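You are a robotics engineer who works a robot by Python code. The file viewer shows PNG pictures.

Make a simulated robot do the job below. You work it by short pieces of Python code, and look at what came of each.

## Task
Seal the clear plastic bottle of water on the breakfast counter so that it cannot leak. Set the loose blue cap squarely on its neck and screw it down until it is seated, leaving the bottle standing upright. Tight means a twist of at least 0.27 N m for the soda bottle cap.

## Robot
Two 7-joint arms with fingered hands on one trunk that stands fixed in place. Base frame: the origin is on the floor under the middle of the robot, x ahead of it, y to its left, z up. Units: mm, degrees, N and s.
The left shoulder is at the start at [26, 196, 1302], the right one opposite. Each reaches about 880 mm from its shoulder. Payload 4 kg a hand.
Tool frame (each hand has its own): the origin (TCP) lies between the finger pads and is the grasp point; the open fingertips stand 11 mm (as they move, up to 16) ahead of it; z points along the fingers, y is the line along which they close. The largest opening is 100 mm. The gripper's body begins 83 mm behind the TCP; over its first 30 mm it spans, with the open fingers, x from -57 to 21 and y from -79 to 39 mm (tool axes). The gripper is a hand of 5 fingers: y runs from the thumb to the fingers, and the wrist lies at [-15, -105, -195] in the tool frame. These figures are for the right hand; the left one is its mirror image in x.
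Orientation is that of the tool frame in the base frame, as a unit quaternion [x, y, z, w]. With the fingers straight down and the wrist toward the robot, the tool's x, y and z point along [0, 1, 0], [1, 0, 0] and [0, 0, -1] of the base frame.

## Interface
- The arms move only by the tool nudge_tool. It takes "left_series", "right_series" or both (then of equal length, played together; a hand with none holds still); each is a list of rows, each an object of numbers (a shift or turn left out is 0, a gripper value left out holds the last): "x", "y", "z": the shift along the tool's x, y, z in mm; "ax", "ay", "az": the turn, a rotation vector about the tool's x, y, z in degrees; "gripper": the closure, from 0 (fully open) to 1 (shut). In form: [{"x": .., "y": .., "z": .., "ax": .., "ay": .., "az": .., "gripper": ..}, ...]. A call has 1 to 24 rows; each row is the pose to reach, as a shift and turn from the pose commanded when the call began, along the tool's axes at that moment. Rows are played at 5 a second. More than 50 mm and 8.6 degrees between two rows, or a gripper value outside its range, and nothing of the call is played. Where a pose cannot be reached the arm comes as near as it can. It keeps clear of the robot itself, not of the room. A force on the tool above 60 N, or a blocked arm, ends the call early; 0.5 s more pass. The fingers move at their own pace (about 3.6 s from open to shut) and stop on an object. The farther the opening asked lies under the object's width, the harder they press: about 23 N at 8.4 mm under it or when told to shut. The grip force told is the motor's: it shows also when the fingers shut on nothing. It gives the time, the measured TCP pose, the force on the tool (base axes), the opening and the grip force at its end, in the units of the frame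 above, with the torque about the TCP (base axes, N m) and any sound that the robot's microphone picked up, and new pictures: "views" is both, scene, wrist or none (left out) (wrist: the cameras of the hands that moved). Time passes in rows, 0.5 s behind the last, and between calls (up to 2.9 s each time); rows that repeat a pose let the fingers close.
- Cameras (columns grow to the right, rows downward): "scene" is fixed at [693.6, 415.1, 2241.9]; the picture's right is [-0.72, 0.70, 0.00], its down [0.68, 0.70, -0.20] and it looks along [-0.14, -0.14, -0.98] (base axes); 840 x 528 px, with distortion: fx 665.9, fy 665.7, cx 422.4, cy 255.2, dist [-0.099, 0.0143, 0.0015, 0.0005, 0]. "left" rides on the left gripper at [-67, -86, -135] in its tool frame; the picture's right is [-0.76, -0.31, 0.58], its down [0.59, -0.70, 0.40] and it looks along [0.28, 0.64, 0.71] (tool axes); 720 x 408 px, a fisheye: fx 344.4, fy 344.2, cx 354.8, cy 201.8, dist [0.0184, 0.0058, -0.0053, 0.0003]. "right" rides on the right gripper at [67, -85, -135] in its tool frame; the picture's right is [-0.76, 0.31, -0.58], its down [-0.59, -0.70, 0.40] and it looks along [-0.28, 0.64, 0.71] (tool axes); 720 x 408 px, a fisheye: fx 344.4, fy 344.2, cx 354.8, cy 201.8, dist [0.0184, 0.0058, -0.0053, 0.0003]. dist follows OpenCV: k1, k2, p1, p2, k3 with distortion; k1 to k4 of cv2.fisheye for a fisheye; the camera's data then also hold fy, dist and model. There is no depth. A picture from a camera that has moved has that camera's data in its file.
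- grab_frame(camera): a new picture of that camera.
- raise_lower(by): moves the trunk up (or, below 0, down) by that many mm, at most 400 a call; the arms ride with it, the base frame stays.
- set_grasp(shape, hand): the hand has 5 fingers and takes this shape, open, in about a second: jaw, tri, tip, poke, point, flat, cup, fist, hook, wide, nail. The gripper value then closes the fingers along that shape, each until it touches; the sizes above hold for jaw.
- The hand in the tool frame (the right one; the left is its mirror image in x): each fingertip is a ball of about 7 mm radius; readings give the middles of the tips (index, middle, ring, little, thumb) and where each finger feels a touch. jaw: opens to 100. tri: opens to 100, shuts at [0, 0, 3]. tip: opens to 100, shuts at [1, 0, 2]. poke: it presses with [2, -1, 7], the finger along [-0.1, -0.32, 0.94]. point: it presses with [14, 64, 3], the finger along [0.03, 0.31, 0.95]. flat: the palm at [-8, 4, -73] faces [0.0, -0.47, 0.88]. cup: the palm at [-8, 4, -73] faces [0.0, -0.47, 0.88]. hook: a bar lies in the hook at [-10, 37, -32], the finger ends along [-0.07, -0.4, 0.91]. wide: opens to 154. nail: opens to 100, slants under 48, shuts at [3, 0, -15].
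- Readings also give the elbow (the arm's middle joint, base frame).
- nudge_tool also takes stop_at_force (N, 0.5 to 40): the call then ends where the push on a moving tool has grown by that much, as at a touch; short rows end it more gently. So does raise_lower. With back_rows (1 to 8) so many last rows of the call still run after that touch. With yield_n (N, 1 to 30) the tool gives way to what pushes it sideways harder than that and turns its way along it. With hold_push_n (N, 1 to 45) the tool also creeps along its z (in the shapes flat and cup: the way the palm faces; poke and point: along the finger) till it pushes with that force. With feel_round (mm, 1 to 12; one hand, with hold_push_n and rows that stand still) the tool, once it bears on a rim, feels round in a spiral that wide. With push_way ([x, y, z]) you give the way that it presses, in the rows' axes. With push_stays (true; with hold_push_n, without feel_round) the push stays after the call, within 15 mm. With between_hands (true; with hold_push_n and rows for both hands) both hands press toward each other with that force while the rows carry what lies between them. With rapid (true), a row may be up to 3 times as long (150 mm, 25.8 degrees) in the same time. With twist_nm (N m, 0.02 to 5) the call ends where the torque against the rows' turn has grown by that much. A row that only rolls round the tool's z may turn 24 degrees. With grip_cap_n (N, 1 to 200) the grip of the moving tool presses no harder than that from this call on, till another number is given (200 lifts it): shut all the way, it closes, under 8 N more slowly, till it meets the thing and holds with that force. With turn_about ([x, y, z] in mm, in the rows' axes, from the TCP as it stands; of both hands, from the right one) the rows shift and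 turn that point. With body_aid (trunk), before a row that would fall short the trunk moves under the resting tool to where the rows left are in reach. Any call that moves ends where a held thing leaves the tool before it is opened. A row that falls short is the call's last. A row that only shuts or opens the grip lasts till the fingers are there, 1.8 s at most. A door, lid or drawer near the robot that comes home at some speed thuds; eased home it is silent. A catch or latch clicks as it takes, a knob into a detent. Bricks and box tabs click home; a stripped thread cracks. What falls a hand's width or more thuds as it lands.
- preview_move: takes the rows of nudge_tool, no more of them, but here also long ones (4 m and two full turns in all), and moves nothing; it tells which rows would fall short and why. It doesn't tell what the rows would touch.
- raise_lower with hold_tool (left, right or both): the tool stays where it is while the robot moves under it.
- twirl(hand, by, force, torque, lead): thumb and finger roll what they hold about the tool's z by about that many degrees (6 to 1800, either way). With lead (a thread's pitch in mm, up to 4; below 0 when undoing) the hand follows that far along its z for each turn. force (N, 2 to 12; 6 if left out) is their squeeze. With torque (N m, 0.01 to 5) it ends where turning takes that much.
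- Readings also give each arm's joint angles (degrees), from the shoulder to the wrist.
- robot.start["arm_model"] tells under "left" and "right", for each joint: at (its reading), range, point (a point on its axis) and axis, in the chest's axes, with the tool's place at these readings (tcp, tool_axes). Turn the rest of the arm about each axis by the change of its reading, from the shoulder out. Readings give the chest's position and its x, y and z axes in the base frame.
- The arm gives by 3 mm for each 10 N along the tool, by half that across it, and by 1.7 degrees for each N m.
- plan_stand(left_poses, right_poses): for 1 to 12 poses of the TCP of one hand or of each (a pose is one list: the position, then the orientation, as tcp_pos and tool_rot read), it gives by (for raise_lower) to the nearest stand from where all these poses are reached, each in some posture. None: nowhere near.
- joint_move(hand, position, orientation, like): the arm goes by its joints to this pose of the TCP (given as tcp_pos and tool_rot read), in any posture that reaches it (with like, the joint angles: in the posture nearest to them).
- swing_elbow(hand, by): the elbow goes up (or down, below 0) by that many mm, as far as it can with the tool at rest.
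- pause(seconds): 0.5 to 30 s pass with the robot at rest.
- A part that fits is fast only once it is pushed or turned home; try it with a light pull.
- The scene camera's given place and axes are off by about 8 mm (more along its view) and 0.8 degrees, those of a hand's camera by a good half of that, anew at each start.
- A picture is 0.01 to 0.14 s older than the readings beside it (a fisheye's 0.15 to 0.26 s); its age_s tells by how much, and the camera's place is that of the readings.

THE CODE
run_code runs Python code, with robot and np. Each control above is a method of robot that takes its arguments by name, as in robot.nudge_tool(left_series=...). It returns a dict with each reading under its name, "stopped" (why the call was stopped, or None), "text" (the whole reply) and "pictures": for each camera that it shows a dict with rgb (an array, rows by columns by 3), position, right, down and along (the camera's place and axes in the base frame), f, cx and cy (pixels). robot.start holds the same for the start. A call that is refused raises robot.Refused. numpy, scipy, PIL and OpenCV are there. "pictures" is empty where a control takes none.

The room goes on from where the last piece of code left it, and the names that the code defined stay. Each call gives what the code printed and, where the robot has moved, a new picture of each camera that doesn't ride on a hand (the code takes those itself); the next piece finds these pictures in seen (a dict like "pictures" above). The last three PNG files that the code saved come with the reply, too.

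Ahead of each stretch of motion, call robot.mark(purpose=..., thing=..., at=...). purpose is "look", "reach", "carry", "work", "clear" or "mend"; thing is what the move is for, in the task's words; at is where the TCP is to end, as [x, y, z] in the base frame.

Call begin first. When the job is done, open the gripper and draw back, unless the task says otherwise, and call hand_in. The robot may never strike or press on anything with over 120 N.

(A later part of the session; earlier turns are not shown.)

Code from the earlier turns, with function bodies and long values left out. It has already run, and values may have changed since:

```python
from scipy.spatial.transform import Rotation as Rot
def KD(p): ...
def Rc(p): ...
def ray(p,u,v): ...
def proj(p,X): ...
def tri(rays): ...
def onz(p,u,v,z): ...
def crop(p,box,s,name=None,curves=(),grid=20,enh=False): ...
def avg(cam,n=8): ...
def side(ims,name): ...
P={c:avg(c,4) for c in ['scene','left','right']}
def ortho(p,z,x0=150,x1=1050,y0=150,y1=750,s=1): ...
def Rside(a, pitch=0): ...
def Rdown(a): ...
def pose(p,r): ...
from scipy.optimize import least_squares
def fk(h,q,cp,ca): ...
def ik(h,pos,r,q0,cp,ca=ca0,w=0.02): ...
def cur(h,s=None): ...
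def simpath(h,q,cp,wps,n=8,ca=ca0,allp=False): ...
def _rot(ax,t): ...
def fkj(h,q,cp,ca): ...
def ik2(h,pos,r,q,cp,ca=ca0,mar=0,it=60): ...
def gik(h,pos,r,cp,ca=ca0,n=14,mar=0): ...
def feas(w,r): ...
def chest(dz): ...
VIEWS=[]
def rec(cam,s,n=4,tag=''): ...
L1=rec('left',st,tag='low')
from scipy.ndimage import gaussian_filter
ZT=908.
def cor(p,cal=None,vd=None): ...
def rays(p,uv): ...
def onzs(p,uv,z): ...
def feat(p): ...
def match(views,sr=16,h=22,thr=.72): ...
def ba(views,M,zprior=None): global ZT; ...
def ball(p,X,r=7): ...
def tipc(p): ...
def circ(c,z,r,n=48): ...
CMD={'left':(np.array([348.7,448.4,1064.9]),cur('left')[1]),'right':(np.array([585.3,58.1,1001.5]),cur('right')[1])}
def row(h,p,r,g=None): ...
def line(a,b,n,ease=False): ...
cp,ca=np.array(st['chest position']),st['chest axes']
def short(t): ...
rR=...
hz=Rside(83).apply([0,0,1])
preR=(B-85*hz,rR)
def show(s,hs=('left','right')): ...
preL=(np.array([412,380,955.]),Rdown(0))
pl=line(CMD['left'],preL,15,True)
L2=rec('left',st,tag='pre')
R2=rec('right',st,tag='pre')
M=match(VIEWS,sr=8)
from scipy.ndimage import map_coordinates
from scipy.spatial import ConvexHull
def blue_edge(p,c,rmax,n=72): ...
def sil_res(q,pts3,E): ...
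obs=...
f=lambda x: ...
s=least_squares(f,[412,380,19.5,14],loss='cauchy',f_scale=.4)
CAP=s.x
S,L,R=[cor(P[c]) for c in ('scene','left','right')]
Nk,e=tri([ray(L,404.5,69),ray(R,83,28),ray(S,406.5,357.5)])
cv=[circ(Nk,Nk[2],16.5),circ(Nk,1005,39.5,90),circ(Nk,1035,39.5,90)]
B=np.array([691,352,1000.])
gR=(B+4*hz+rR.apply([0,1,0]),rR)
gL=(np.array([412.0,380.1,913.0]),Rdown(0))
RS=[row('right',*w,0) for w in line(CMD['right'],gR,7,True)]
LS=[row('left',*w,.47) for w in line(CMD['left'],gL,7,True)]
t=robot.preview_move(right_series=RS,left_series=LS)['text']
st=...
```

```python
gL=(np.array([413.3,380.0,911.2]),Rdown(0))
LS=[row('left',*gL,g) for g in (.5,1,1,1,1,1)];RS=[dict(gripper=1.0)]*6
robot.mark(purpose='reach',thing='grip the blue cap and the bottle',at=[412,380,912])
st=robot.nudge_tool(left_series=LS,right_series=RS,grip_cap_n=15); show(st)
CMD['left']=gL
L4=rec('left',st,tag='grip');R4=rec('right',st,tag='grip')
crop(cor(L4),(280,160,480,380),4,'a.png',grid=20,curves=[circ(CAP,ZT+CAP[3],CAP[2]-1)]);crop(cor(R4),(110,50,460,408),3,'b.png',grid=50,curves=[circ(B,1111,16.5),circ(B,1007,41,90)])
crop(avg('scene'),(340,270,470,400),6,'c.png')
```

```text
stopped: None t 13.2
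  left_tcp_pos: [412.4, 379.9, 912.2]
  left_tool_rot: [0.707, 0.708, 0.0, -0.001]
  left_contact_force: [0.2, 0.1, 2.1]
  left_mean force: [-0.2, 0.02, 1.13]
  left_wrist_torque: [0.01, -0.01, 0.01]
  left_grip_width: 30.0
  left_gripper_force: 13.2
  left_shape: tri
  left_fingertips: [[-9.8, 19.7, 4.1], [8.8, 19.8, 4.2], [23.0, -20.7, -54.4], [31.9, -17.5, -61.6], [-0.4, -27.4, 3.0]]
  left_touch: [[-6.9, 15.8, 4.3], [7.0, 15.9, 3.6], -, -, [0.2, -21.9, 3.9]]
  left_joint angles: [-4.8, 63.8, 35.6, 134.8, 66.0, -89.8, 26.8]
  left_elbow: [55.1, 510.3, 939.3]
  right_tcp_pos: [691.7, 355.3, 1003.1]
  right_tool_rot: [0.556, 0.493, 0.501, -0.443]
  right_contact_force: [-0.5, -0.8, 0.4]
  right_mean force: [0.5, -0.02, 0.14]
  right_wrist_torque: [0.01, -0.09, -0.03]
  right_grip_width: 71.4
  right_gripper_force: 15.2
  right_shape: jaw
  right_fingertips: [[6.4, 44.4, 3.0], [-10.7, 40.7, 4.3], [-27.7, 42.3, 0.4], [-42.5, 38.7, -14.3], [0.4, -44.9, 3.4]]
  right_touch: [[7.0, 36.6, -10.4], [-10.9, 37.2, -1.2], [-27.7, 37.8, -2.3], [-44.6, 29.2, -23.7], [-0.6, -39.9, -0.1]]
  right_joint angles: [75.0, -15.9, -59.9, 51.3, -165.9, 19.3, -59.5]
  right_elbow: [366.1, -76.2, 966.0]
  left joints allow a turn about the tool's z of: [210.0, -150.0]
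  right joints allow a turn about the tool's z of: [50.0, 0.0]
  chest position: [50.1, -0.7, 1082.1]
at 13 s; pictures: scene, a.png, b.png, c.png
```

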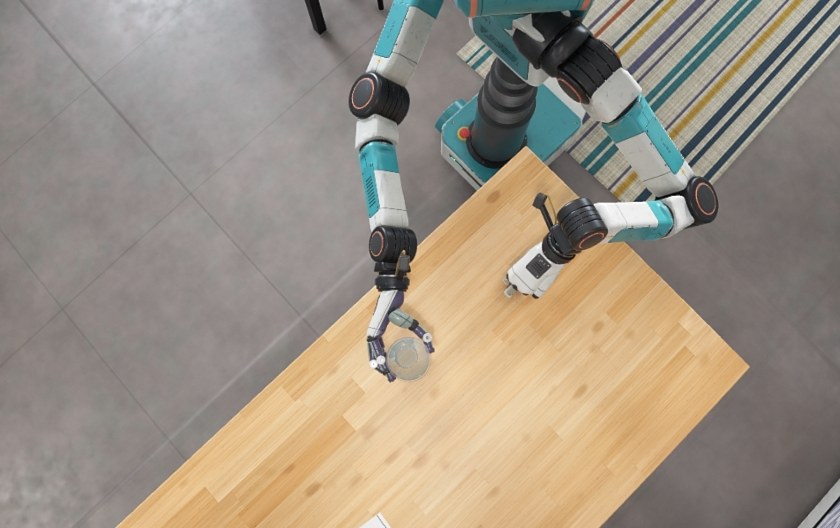

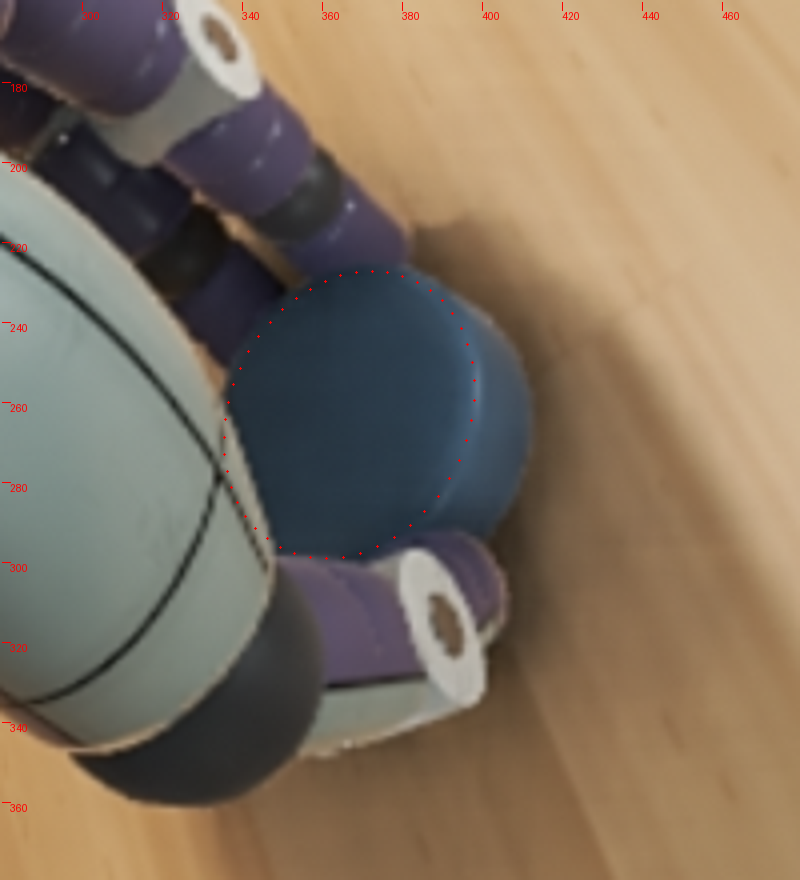

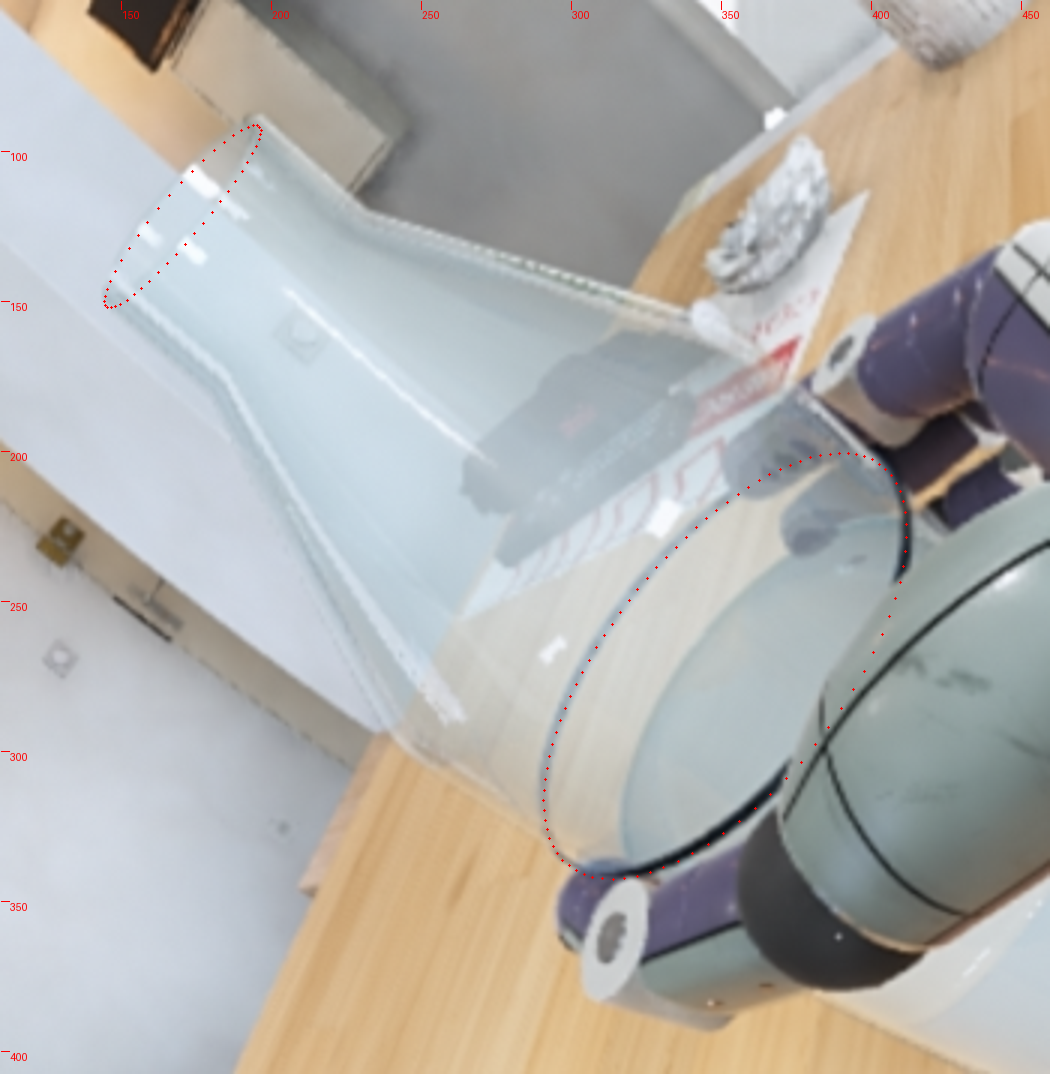

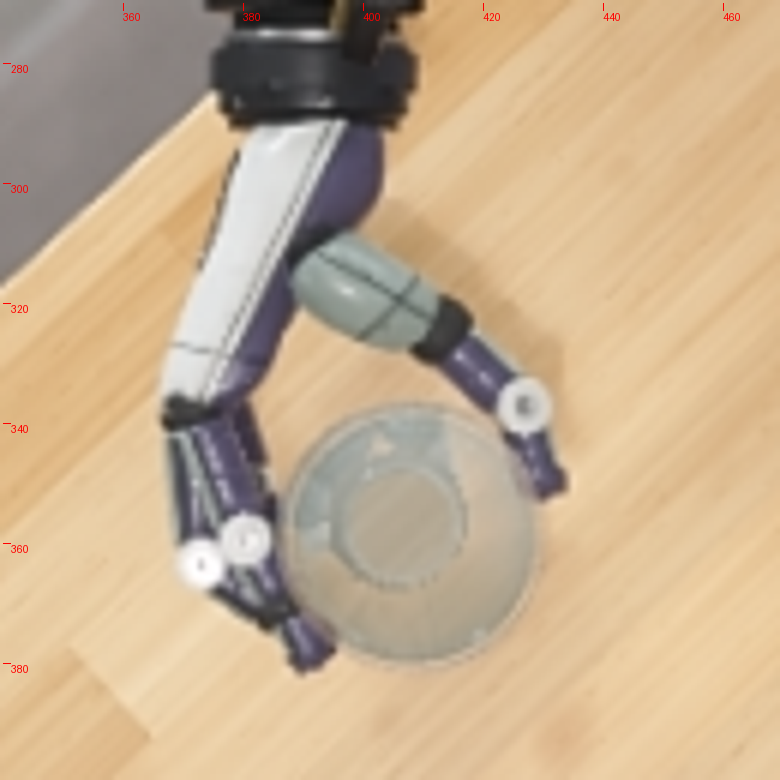

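```python
CO=np.array([-0.2,-2.3,0])
def over(c,z,a):
    r=Rdown(a);return (np.array([c[0],c[1],z],float)-r.apply(CO),r)
NK=np.array([691.5,352.])
def carry(a,n=14):
    p0=CMD['left'][0];p3=over(NK,1138,a)[0];p1=p0+[0,0,170];p2=p3+[-170,15,40];out=[]
    for s in np.linspace(0,1,n+1)[1:]:
        t=.4*s+.6*(3*s*s-2*s**3)
        out.append(((1-t)**3*p0+3*(1-t)**2*t*p1+3*(1-t)*t*t*p2+t**3*p3,Rdown(a*np.clip((t-.08)/.92,0,1))))
    return out
for a in (55,65,75,85):
    path=carry(a)+[over(NK,1112,a)]
    print(a,short(robot.preview_move(left_series=[row('left',*w) for w in path])['text']))
    path=path+[over(NK,1112,b) for b in np.linspace(a,-50,10)[1:]]
    print('   ',np.linspace(a,-50,10)[1:].round(),short(robot.preview_move(left_series=[row('left',*w) for w in path])['text']))
q=np.array(st['left_joint angles'])
for w in carry(65):
    q,e,pts=ik2('left',w[0],w[1],q,cp,ca);print(w[0].round(),q.round(0),pts[3].round(0),round(e,1))
```

```text
55 every row is in reach
    [ 43.  32.  20.   8.  -3. -15. -27. -38. -50.] every row is in reach
65 left hand would fall short: row 14, 15 (row 14: joint 2 at its end (1 is at the shoulder); short by 16.0 mm and 2.0 degrees; another posture of the ar
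    [ 52.  39.  27.  14.   1. -12. -24. -37. -50.] left hand would fall short: row 14, 15 (row 14: joint 2 at its end (1 is at the shoulder); short by 16.0 mm and 2.0 degrees; another posture of the ar
75 left hand would fall short: row 13, 14, 15 (row 13: joint 2 at its end (1 is at the shoulder); short by 11.0 mm and 2.0 degrees; another posture of th
    [ 61.  47.  33.  19.   6.  -8. -22. -36. -50.] left hand would fall short: row 13, 14, 15, 16 (row 13: joint 2 at its end (1 is at the shoulder); short by 11.0 mm and 2.0 degrees; another posture o
85 left hand would fall short: row 13, 14, 15 (row 13: joint 2, 6 at its end (1 is at the shoulder); short by 23.0 mm and 5.0 degrees; another posture of
    [ 70.  55.  40.  25.  10.  -5. -20. -35. -50.] left hand would fall short: row 13, 14, 15, 16, 17 (row 13: joint 2, 6 at its end (1 is at the shoulder); short by 23.0 mm and 5.0 degrees; another po
[414. 380. 930.] [ -2.  67.  34. 133.  68. -89.  28.] [ 65. 519. 961.] 0.1
[416. 380. 955.] [  1.  71.  34. 132.  72. -90.  30.] [ 74. 526. 984.] 0.1
[421. 379. 985.] [  4.  78.  32. 131.  74. -91.  38.] [  83.  534. 1023.] 0.0
[ 430.  378. 1017.] [  7.  87.  29. 128.  78. -88.  46.] [  87.  539. 1079.] 0.0
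[ 445.  377. 1049.] [  7.  99.  27. 124.  82. -84.  54.] [  89.  532. 1148.] 0.0
[ 464.  375. 1078.] [  3. 110.  29. 119.  87. -81.  60.] [  99.  514. 1207.] 0.1
[ 489.  373. 1103.] [ -2. 119.  31. 112.  90. -79.  66.] [ 117.  489. 1251.] 0.1
[ 518.  370. 1123.] [ -7. 126.  33. 105.  93. -79.  70.] [ 141.  462. 1283.] 0.2
[ 550.  367. 1137.] [-13. 133.  34.  96.  95. -79.  73.] [ 171.  433. 1304.] 0.2
[ 584.  364. 1144.] [-18. 140.  35.  87.  98. -80.  75.] [ 205.  403. 1315.] 0.0
[ 617.  361. 1147.] [-24. 146.  36.  77. 100. -81.  77.] [ 239.  374. 1315.] 0.0
[ 648.  358. 1146.] [-35. 147.  48.  66.  93. -88.  78.] [ 278.  363. 1288.] 0.1
[ 674.  356. 1142.] [ -50.  147.   75.   56.   72. -101.   75.] [ 324.  358. 1233.] 0.2
[ 692.  354. 1138.] [ -58.  147.   90.   54.   60. -104.   75.] [ 339.  357. 1204.] 10.5
at 13 s; pictures: scene
```

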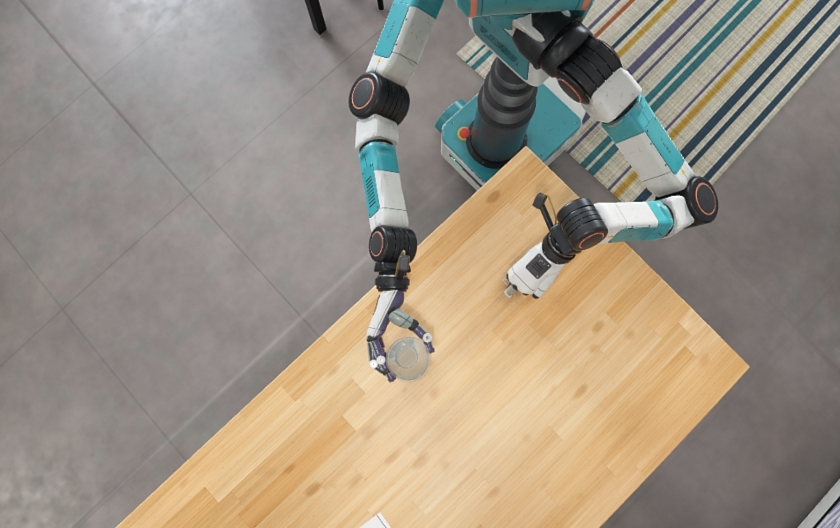

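```python
def carry(a,c1,c2,n=14,t0=.08):
    p0=CMD['left'][0];p3=over(NK,1138,a)[0];p1=p0+c1;p2=p3+c2;out=[]
    for s in np.linspace(0,1,n+1)[1:]:
        t=.4*s+.6*(3*s*s-2*s**3)
        out.append(((1-t)**3*p0+3*(1-t)**2*t*p1+3*(1-t)*t*t*p2+t**3*p3,Rdown(a*np.clip((t-t0)/(1-t0),0,1))))
    return out
for c1,c2,t0 in [([40,0,70],[-150,15,30],.08),([70,0,60],[-150,15,30],.08),([70,-20,60],[-150,-10,30],.08),([40,0,70],[-150,15,30],.3),([70,0,60],[-150,15,30],.3),([100,0,60],[-160,15,30],.08)]:
    a=75;path=carry(a,c1,c2,t0=t0)
    print(c1,c2,t0,short(robot.preview_move(left_series=[row('left',*w) for w in path+[over(NK,1112,b) for b in np.linspace(a,-50,10)]])['text']))
    q=np.array(st['left_joint angles']);el=[]
    for w in path:
        q,e,pts=ik2('left',w[0],w[1],q,cp,ca);el.append(pts[3][[0,2]].round().astype(int).tolist())
    print('   ',q.round(),el)
    print('   ',[w[0][[0,2]].round().astype(int).tolist() for w in path])
```

```text
[40, 0, 70] [-150, 15, 30] 0.08 every row is in reach
    [ -58.  147.   90.   55.   59. -107.   84.] [[64, 958], [72, 976], [83, 1012], [89, 1078], [94, 1170], [112, 1227], [135, 1266], [161, 1294], [191, 1312], [223, 1320], [260, 1304], [304, 1260], [338, 1206], [339, 1202]]
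    [[418, 920], [425, 933], [436, 951], [449, 975], [467, 1003], [487, 1032], [511, 1062], [538, 1089], [567, 1112], [597, 1128], [626, 1137], [653, 1141], [675, 1140], [692, 1138]]
[70, 0, 60] [-150, 15, 30] 0.08 every row is in reach
    [ -58.  147.   90.   55.   59. -107.   84.] [[65, 960], [75, 982], [86, 1024], [90, 1112], [102, 1194], [121, 1239], [143, 1273], [168, 1299], [195, 1315], [225, 1322], [262, 1302], [305, 1259], [338, 1206], [339, 1202]]
    [[421, 918], [432, 931], [446, 948], [462, 971], [480, 998], [500, 1028], [523, 1058], [547, 1086], [573, 1110], [601, 1127], [628, 1137], [653, 1141], [675, 1140], [692, 1138]]
[70, -20, 60] [-150, -10, 30] 0.08 every row is in reach
    [ -58.  147.   90.   55.   59. -107.   84.] [[66, 961], [76, 985], [88, 1033], [91, 1138], [107, 1206], [127, 1248], [149, 1281], [172, 1304], [199, 1319], [227, 1324], [265, 1300], [307, 1256], [338, 1206], [339, 1202]]
    [[421, 918], [432, 931], [446, 948], [462, 971], [480, 998], [500, 1028], [523, 1058], [547, 1086], [573, 1110], [601, 1127], [628, 1137], [653, 1141], [675, 1140], [692, 1138]]
[40, 0, 70] [-150, 15, 30] 0.3 every row is in reach
    [ -58.  147.   90.   55.   59. -107.   84.] [[64, 958], [72, 975], [81, 1003], [88, 1047], [89, 1122], [100, 1201], [122, 1252], [149, 1289], [180, 1312], [213, 1323], [252, 1309], [298, 1267], [338, 1206], [339, 1202]]
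    [[418, 920], [425, 933], [436, 951], [449, 975], [467, 1003], [487, 1032], [511, 1062], [538, 1089], [567, 1112], [597, 1128], [626, 1137], [653, 1141], [675, 1140], [692, 1138]]
[70, 0, 60] [-150, 15, 30] 0.3 every row is in reach
    [ -58.  147.   90.   55.   59. -107.   84.] [[65, 960], [75, 981], [84, 1014], [90, 1070], [92, 1155], [108, 1217], [130, 1261], [155, 1294], [184, 1316], [216, 1326], [254, 1308], [299, 1266], [338, 1206], [339, 1202]]
    [[421, 918], [432, 931], [446, 948], [462, 971], [480, 998], [500, 1028], [523, 1058], [547, 1086], [573, 1110], [601, 1127], [628, 1137], [653, 1141], [675, 1140], [692, 1138]]
[100, 0, 60] [-160, 15, 30] 0.08 every row is in reach
    [ -58.  147.   90.   55.   59. -107.   84.] [[67, 963], [78, 990], [89, 1042], [93, 1150], [110, 1207], [129, 1246], [149, 1277], [171, 1300], [196, 1316], [224, 1322], [260, 1304], [302, 1262], [338, 1206], [339, 1202]]
    [[424, 918], [439, 931], [455, 948], [473, 971], [491, 998], [510, 1028], [530, 1058], [552, 1086], [575, 1110], [600, 1127], [626, 1137], [652, 1141], [675, 1140], [692, 1138]]
at 13 s; pictures: scene
```

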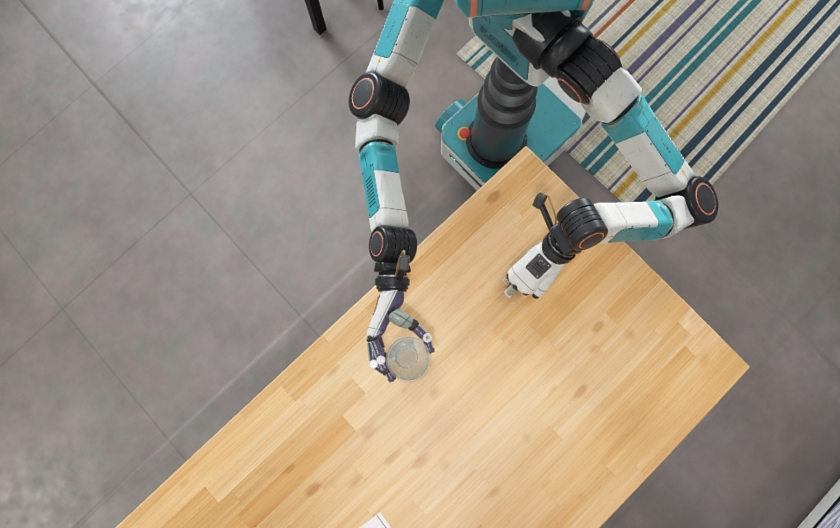

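```python
path=carry(75,[45,0,70],[-150,15,30])
q=np.array(st['left_joint angles'])
for w in path:
    q,e,pts=ik2('left',w[0],w[1],q,cp,ca)
    s_,e_,w_=pts[1],pts[3],pts[5];u=(w_-s_)/np.linalg.norm(w_-s_);ha=w[1].apply([0,.602,.799]);best=None
    for ph in np.radians(np.arange(-180,180,3)):
        Rr=Rot.from_rotvec(u*ph);el=s_+Rr.apply(e_-s_);fa=Rr.apply(pts[5]-pts[4]);j6=np.degrees(np.arccos(fa@ha/np.linalg.norm(fa)))
        if j6<=117 and el[1]>300:
            d=np.hypot(max(0,200-el[0]),max(0,el[2]-900))
            if best is None or d<best[0]:best=(d.round(),el.round())
    print(w[0].round(),best)
print(max(np.degrees((a[1].inv()*b[1]).magnitude()) for a,b in zip(path,path[1:])),max(np.linalg.norm(a[0]-b[0]) for a,b in zip(path,path[1:])))
```

```text
[419. 380. 920.] (np.float64(44.0), array([156., 422., 839.]))
code23:8: RuntimeWarning: invalid value encountered in arccos
  Rr=Rot.from_rotvec(u*ph);el=s_+Rr.apply(e_-s_);fa=Rr.apply(pts[5]-pts[4]);j6=np.degrees(np.arccos(fa@ha/np.linalg.norm(fa)))
[426. 380. 933.] (np.float64(37.0), array([163., 434., 854.]))
[437. 379. 951.] (np.float64(31.0), array([169., 455., 882.]))
[451. 378. 975.] (np.float64(24.0), array([182., 473., 917.]))
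[ 469.  377. 1003.] (np.float64(63.0), array([196., 489., 962.]))
[ 489.  375. 1032.] (np.float64(108.0), array([ 216.,  494., 1008.]))
[ 513.  373. 1062.] (np.float64(157.0), array([ 234.,  492., 1057.]))
[ 540.  370. 1089.] (np.float64(200.0), array([ 254.,  480., 1100.]))
[ 568.  367. 1112.] (np.float64(236.0), array([ 274.,  460., 1136.]))
[ 597.  364. 1128.] (np.float64(265.0), array([ 294.,  434., 1165.]))
[ 626.  361. 1137.] (np.float64(274.0), array([ 319.,  403., 1174.]))
[ 653.  358. 1141.] (np.float64(281.0), array([ 340.,  369., 1181.]))
[ 675.  356. 1140.] (np.float64(282.0), array([ 349.,  354., 1182.]))
[ 692.  354. 1138.] (np.float64(284.0), array([ 347.,  355., 1184.]))
7.534224870072259 38.10953331166209
at 13 s; pictures: none, as the robot has not moved
```

```python
for c1 in ([0,0,150],[0,0,120],[10,0,100],[20,0,90],[30,0,80],[45,0,70]):
  for a in (70,85):
    path=carry(a,c1,[-150,15,30])
    print(c1,a,short(robot.preview_move(left_series=[row('left',*w) for w in path+[over(NK,1112,b) for b in np.linspace(a,-50,10)]])['text']))
```

```text
[0, 0, 150] 70 every row is in reach
[0, 0, 150] 85 left hand would fall short: row 13, 14, 15, 16, 17 (row 13: joint 2, 6 at its end (1 is at the shoulder); short by 24.0 mm and 5.0 degrees; another po
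[0, 0, 120] 70 every row is in reach
[0, 0, 120] 85 every row is in reach
[10, 0, 100] 70 every row is in reach
[10, 0, 100] 85 every row is in reach
[20, 0, 90] 70 every row is in reach
[20, 0, 90] 85 every row is in reach
[30, 0, 80] 70 every row is in reach
[30, 0, 80] 85 every row is in reach
[45, 0, 70] 70 every row is in reach
[45, 0, 70] 85 every row is in reach
at 13 s; pictures: scene
```

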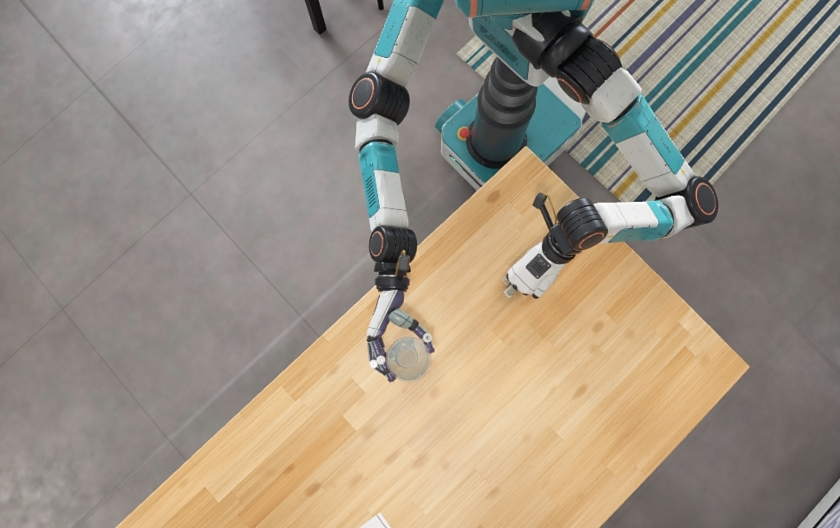

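```python
path=carry(70,[25,0,85],[-150,15,30],n=15)
robot.mark(purpose='carry',thing='blue cap',at=[float(v) for v in path[-1][0].round()])
st=robot.nudge_tool(left_series=[row('left',*w) for w in path]); show(st)
CMD['left']=path[-1];print(CMD['left'][0],CMD['left'][1].as_quat())
L5=rec('left',st,n=8,tag='over');R5=rec('right',st,n=8,tag='over')
def capc(s,z,r=19.2):
    p,rr=cur('left',s);return p+rr.apply(circ(CO,z,r))
cv=[circ(NK,1111,16.5),capc(st,12.6),capc(st,-2.3,18.2)]
crop(cor(L5),(300,180,480,380),5,'a.png',grid=20,curves=cv);crop(cor(R5),(90,20,260,200),6,'b.png',grid=20,curves=cv)
crop(L5,(0,0,720,408),2,'c.png',grid=50)
```

```text
stopped: stopped in row 9 (left hand): the held thing left the tool; the commanded pose is now the measured one t 16.2
  left_tcp_pos: [536.6, 369.6, 1096.2]
  left_tool_rot: [0.419, 0.908, 0.0, -0.003]
  left_contact_force: [0.0, 0.5, -0.3]
  left_wrist_torque: [0.02, -0.03, 0.0]
  left_grip_width: 10.6
  left_gripper_force: 0.2
  left_shape: tri
  left_fingertips: [[-8.0, 10.4, 3.6], [9.3, 10.2, 2.8], [24.1, -16.9, -40.4], [33.2, -15.5, -48.8], [-0.7, -12.5, 2.9]]
  left_joint angles: [102.5, 61.6, -57.4, 105.4, 61.2, -116.0, 66.9]
  left_elbow: [244.6, 487.2, 1111.4]
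  right_tcp_pos: [691.5, 355.4, 1003.3]
  right_tool_rot: [0.556, 0.492, 0.501, -0.444]
  right_contact_force: [0.4, -0.3, -0.8]
  right_wrist_torque: [-0.01, -0.07, -0.01]
  right_grip_width: 70.8
  right_gripper_force: 15.7
  right_shape: jaw
  right_fingertips: [[6.4, 44.4, 3.0], [-10.4, 40.1, 3.9], [-26.8, 41.8, -0.3], [-42.5, 38.7, -14.3], [0.4, -44.9, 3.4]]
  right_touch: [[7.3, 35.6, -10.8], [-11.0, 36.5, -0.6], [-26.7, 37.9, -2.2], [-44.2, 29.7, -23.7], [-0.9, -40.6, 0.2]]
  right_joint angles: [74.2, -16.4, -58.3, 51.3, -165.4, 19.5, -61.8]
  right_elbow: [363.6, -74.2, 964.9]
  left joints allow a turn about the tool's z of: [140.0, -90.0]
  chest position: [49.1, 1.6, 1082.1]
  heard: thud
  stopped in row 9 (left hand): the held thing left the tool; the commanded pose is now the measured one
[ 692.09870781  354.22969706 1138.        ] [0.17364818 0.98480775 0.         0.        ]
at 16 s; pictures: scene, a.png, b.png, c.png
```

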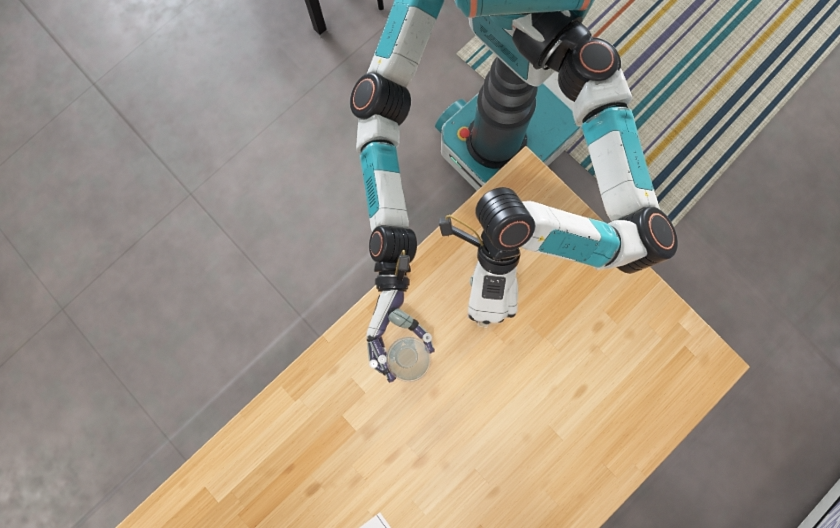

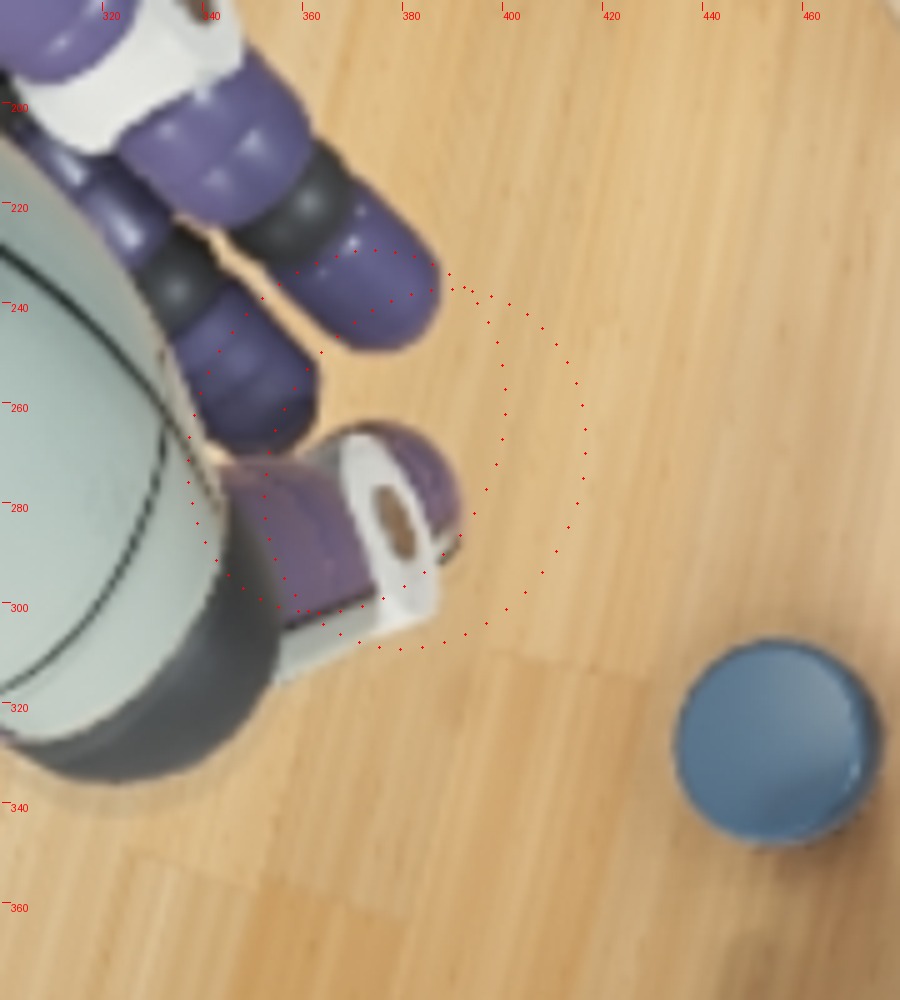

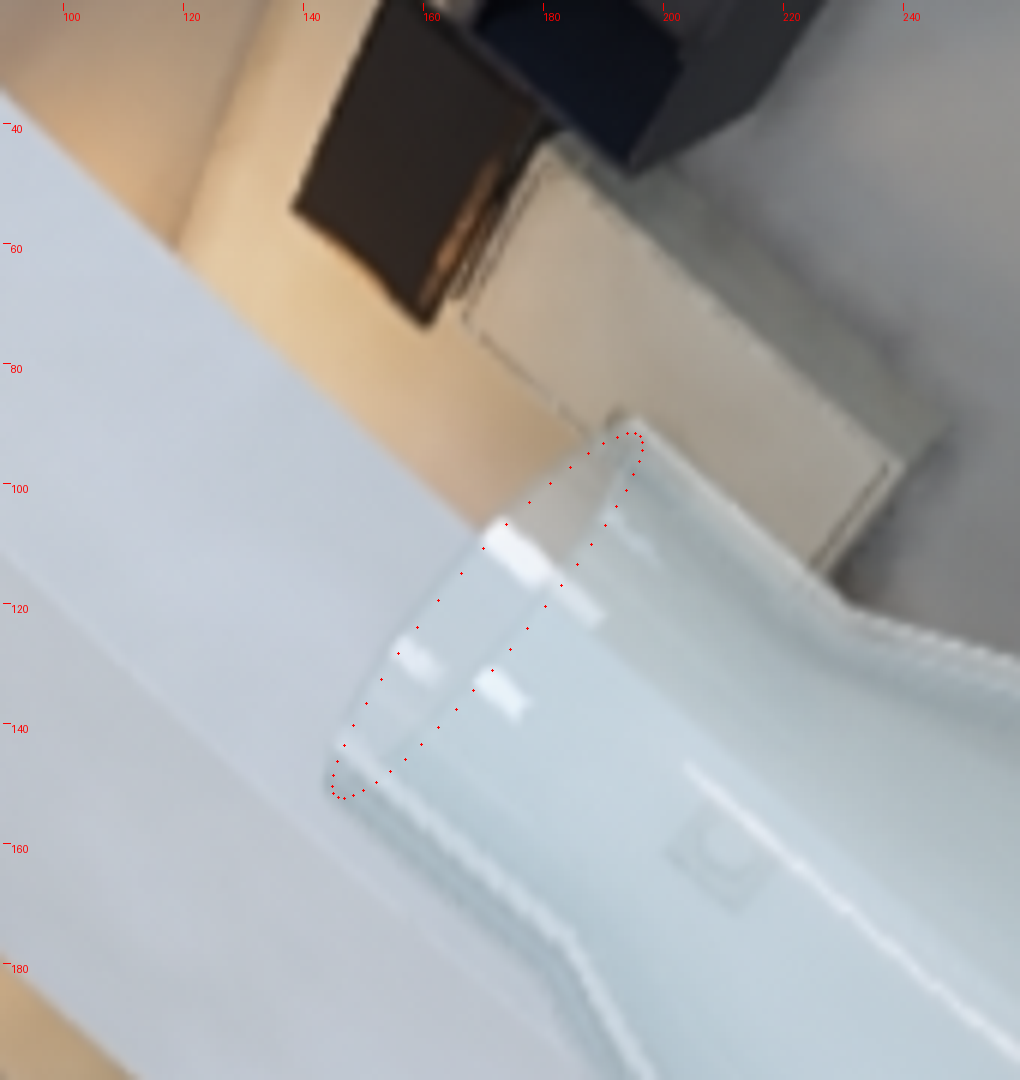

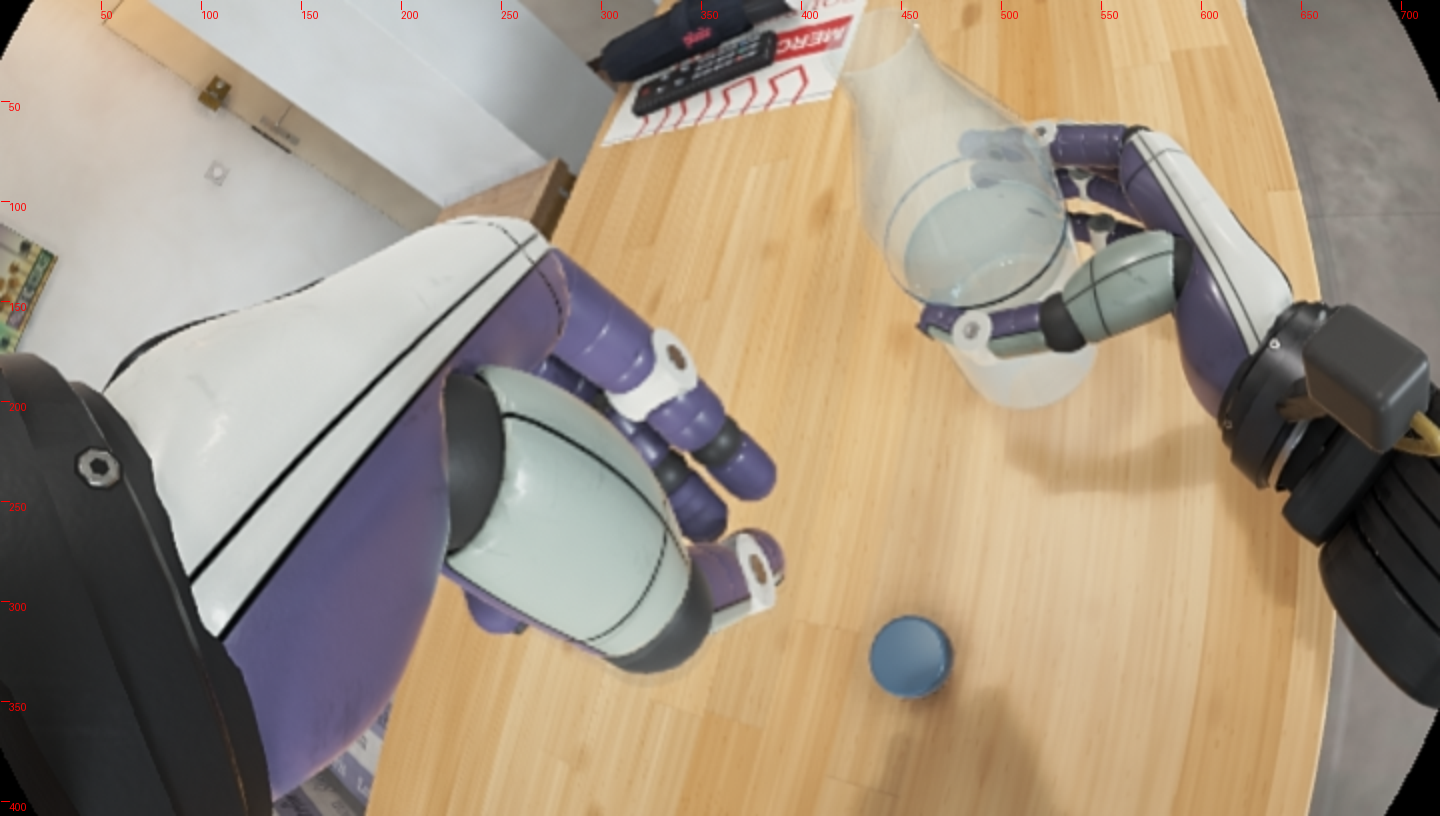

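```python
CMD['left']=cur('left',st)
cp,ca=np.array(st['chest position']),st['chest axes']
BV=[v for v in VIEWS if v['tag'] in('start','low','pre')]+[L5]
M=match(BV,sr=8);print([(i,j,len(a)) for i,j,a,b in M if max(i,j)>6]);ba(BV,M)
def fitcap(obs,x0):
    f=lambda x:np.concatenate([sil_res(q,np.r_[circ(x,ZT,x[2],90),circ(x,ZT+x[3]-1,x[2],90),circ(x,ZT+x[3],x[2]-1,90)],E) for q,E in obs]+[[(x[3]-14.9)*3]])
    s=least_squares(f,[x0[0],x0[1],19.2,14.9],loss='cauchy',f_scale=.4);print('cap',s.x.round(2),np.median(abs(s.fun)));return s.x
CAP=fitcap([(cor(L5),blue_edge(L5,(455,328),28))],onz(cor(L5),455,328,908))
crop(cor(L5),(420,295,490,360),10,'a.png',curves=[circ(CAP,ZT+CAP[3],CAP[2]-1),circ(CAP,ZT,CAP[2])])
q0=np.array(st['left_joint angles'])
for a in (10,25):
  for seed in ([115,50,-115,115,75,-60,60],[110,55,-100,115,70,-70,50]):
    w=over(CAP,975,a);q1,e,pts=ik2('left',w[0],w[1],seed,cp,ca);print(a,q1.round(),pts[3].round(),'cam',(over(CAP,912,a)[0]+w[1].apply([-67,-86,-135])).round())
    print('   ',[fkj('left',q0+(q1-q0)*s,cp,ca)[0].round().astype(int).tolist() for s in np.linspace(0,1,6)])
    w=over(CAP,912,a);q2,e,pts=ik2('left',w[0],w[1],q1,cp,ca);print('   ',q2.round(),pts[3].round())
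```

```text
[(0, 7, 10), (1, 7, 7), (2, 7, 4), (3, 7, 6), (5, 7, 1), (7, 0, 19), (7, 1, 11), (7, 2, 8), (7, 3, 6), (7, 4, 2), (7, 5, 1)]
scene [-4.65  5.91 -1.04 -0.15 -0.61 -0.73] [3.87 3.29 1.54 0.15 0.17 0.09]
left [-5.53  4.85  1.65  0.39  0.37  0.06] [0.38 0.41 0.61 0.06 0.06 0.06]
right [ 2.55 -1.37 -0.45  0.18 -0.01  0.32] [0.44 0.47 0.65 0.08 0.08 0.07]
ZT 899.9 0.6 n 291 med 0.19 vd max [0.41 0.33 0.26 0.11 0.06 0.04]
cap [519.71 387.05  19.25  14.88] 0.1894680797329329
10 [ 133.   80. -114.  114.   74.  -71.   46.] [ 137.  531. 1121.] cam [ 449.  307. 1047.]
    [[527, 370, 1102], [533, 374, 1087], [536, 380, 1066], [535, 385, 1039], [530, 389, 1008], [522, 388, 975]]
    [ 128.   81. -118.  116.   67.  -64.   50.] [ 134.  533. 1107.]
10 [118.  81. -97. 114.  73. -74.  45.] [ 141.  531. 1107.] cam [ 449.  307. 1047.]
    [[527, 370, 1102], [532, 375, 1083], [535, 380, 1060], [534, 385, 1034], [529, 388, 1005], [522, 388, 975]]
    [ 112.   82. -101.  116.   66.  -66.   49.] [ 135.  533. 1094.]
25 [ 134.   77. -115.  115.   68.  -79.   64.] [ 152.  525. 1132.] cam [ 472.  291. 1047.]
    [[527, 370, 1102], [534, 372, 1088], [537, 377, 1067], [536, 383, 1041], [531, 387, 1010], [522, 388, 975]]
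    [ 128.   78. -119.  117.   61.  -72.   69.] [ 151.  528. 1117.]
25 [119.  78. -98. 115.  67. -82.  63.] [ 156.  527. 1113.] cam [ 472.  291. 1047.]
    [[527, 370, 1102], [532, 375, 1084], [535, 380, 1062], [534, 384, 1036], [529, 387, 1006], [522, 388, 975]]
    [ 113.   79. -102.  117.   60.  -75.   67.] [ 152.  529. 1099.]
at 16 s; pictures: a.png
```

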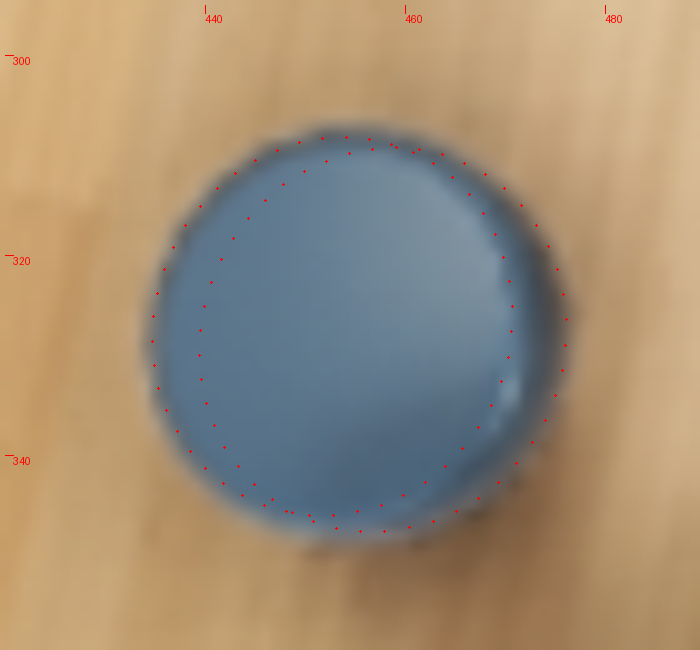

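```python
w=over(CAP,955,30);path=line(CMD['left'],w,8,True)
q=q0.copy()
for x in path+[over(CAP,912,30)]: q,e,pts=ik2('left',x[0],x[1],q,cp,ca)
print(q.round(),pts[3].round())
LS=[row('left',*x,.45) for x in path]
t=robot.preview_move(left_series=LS+[row('left',*over(CAP,912,30))])['text'];print(short(t))
if t.startswith('every') and pts[3][2]>985:
    robot.mark(purpose='mend',thing='dropped blue cap',at=[float(v) for v in w[0].round()])
    st=robot.nudge_tool(left_series=LS); show(st,('left',))
    CMD['left']=w if not st['stopped'] else cur('left',st);print(CMD['left'][0])
    L6=rec('left',st,n=6,tag='pre2')
    uv=proj(cor(L6),[CAP[0],CAP[1],908])[0]
    CAP=fitcap([(cor(L6),blue_edge(L6,uv,42))],CAP)
    crop(cor(L6),(310,180,460,370),5,'a.png',curves=[circ(CAP,ZT+CAP[3],CAP[2]-1),circ(CAP,ZT,CAP[2])])
```

```text
[ 80.  77. -65. 118.  55. -85.  69.] [ 163.  526. 1060.]
every row is in reach
stopped: None t 18.6
  left_tcp_pos: [521.4, 388.0, 955.6]
  left_tool_rot: [0.501, 0.865, 0.001, 0.0]
  left_contact_force: [0.7, -0.7, -0.2]
  left_wrist_torque: [0.01, -0.02, 0.01]
  left_grip_width: 54.7
  left_gripper_force: 0.1
  left_shape: tri
  left_fingertips: [[-9.4, 35.0, 4.4], [9.0, 34.3, 3.5], [24.1, -16.9, -40.4], [33.2, -15.5, -48.8], [0.0, -34.1, 2.7]]
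  left_joint angles: [87.6, 77.7, -65.1, 118.4, 60.1, -89.7, 66.3]
  left_elbow: [160.9, 526.6, 1073.5]
  left joints allow a turn about the tool's z of: [210.0, -130.0]
  chest position: [49.4, 1.4, 1081.7]
[521.6002765  388.37518195 955.        ]
cap [519.38 386.6   19.13  14.88] 0.27886114709872345
at 19 s; pictures: scene, a.png
```

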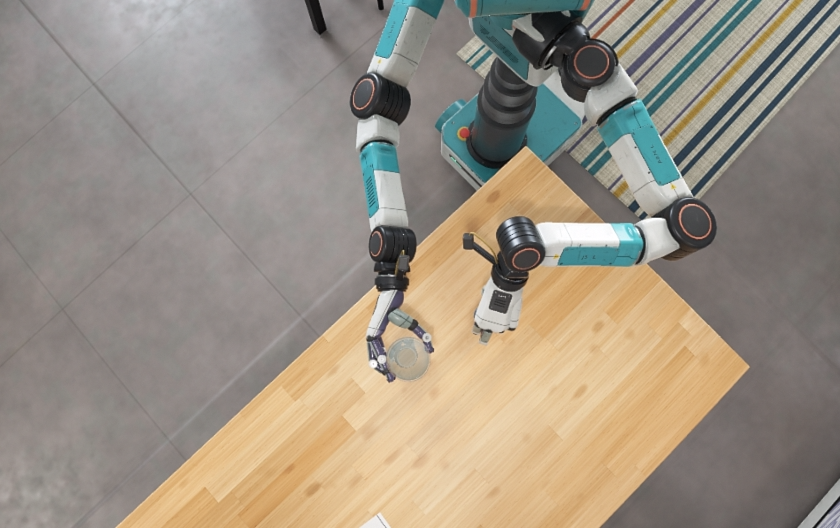

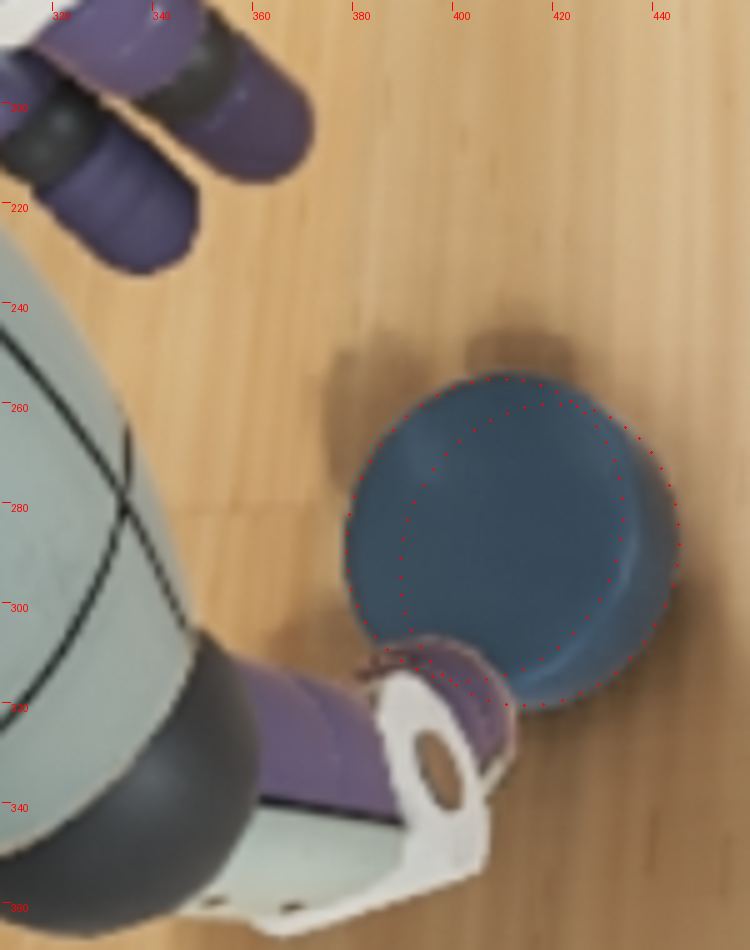

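```python
w=over(CAP,911.6,30);path=line(CMD['left'],w,5,True)
LS=[row('left',*x,.45) for x in path]+[row('left',*w,.45)]+[row('left',*w,1)]*5
robot.mark(purpose='mend',thing='grip the dropped blue cap',at=[float(v) for v in w[0].round()])
st=robot.nudge_tool(left_series=LS,grip_cap_n=5); show(st)
CMD['left']=w if not st['stopped'] else cur('left',st)
L7=rec('left',st,n=6,tag='grip2')
side([crop(cor(L7),(280,160,440,370),4,grid=20,curves=[capc(st,12.3),capc(st,-2.6,18.2)]),crop(cor(L4),(280,160,440,370),4,grid=20)],'a.png')
```

```text
stopped: None t 22.4
  left_tcp_pos: [521.7, 388.8, 911.9]
  left_tool_rot: [0.502, 0.865, 0.001, 0.001]
  left_contact_force: [0.6, -0.5, 0.4]
  left_mean force: [0.04, 0.07, 0.38]
  left_wrist_torque: [0.0, 0.03, 0.0]
  left_grip_width: 31.9
  left_gripper_force: 5.1
  left_shape: tri
  left_fingertips: [[-8.1, 19.9, 4.3], [8.7, 19.9, 4.0], [22.4, -20.2, -51.7], [32.1, -16.7, -60.1], [0.7, -27.4, 2.5]]
  left_touch: [[-5.8, 15.7, 3.2], [7.0, 14.6, 4.2], -, -, [-1.4, -22.9, 3.3]]
  left_joint angles: [82.4, 78.9, -67.2, 119.6, 56.2, -84.3, 69.2]
  left_elbow: [156.5, 530.6, 1065.3]
  right_tcp_pos: [691.1, 354.7, 1001.3]
  right_tool_rot: [0.556, 0.492, 0.501, -0.445]
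  right_contact_force: [-0.1, -0.1, 0.4]
  right_mean force: [-0.09, -0.25, -0.06]
  right_wrist_torque: [0.08, -0.03, 0.01]
  right_grip_width: 70.6
  right_gripper_force: 14.8
  right_shape: jaw
  right_fingertips: [[6.4, 44.4, 3.0], [-10.8, 41.4, 3.6], [-27.8, 43.0, 0.1], [-41.9, 40.1, -13.9], [0.4, -44.9, 3.4]]
  right_touch: [[6.6, 36.3, -10.8], [-11.4, 36.9, -1.0], [-27.4, 38.7, -1.5], [-43.2, 30.4, -23.4], [-0.1, -40.7, 0.1]]
  right_joint angles: [74.4, -16.3, -58.4, 51.3, -165.2, 19.5, -61.8]
  right_elbow: [362.1, -73.8, 967.2]
  left joints allow a turn about the tool's z of: [220.0, -120.0]
  chest position: [49.3, 1.4, 1081.7]
at 22 s; pictures: scene, a.png
```

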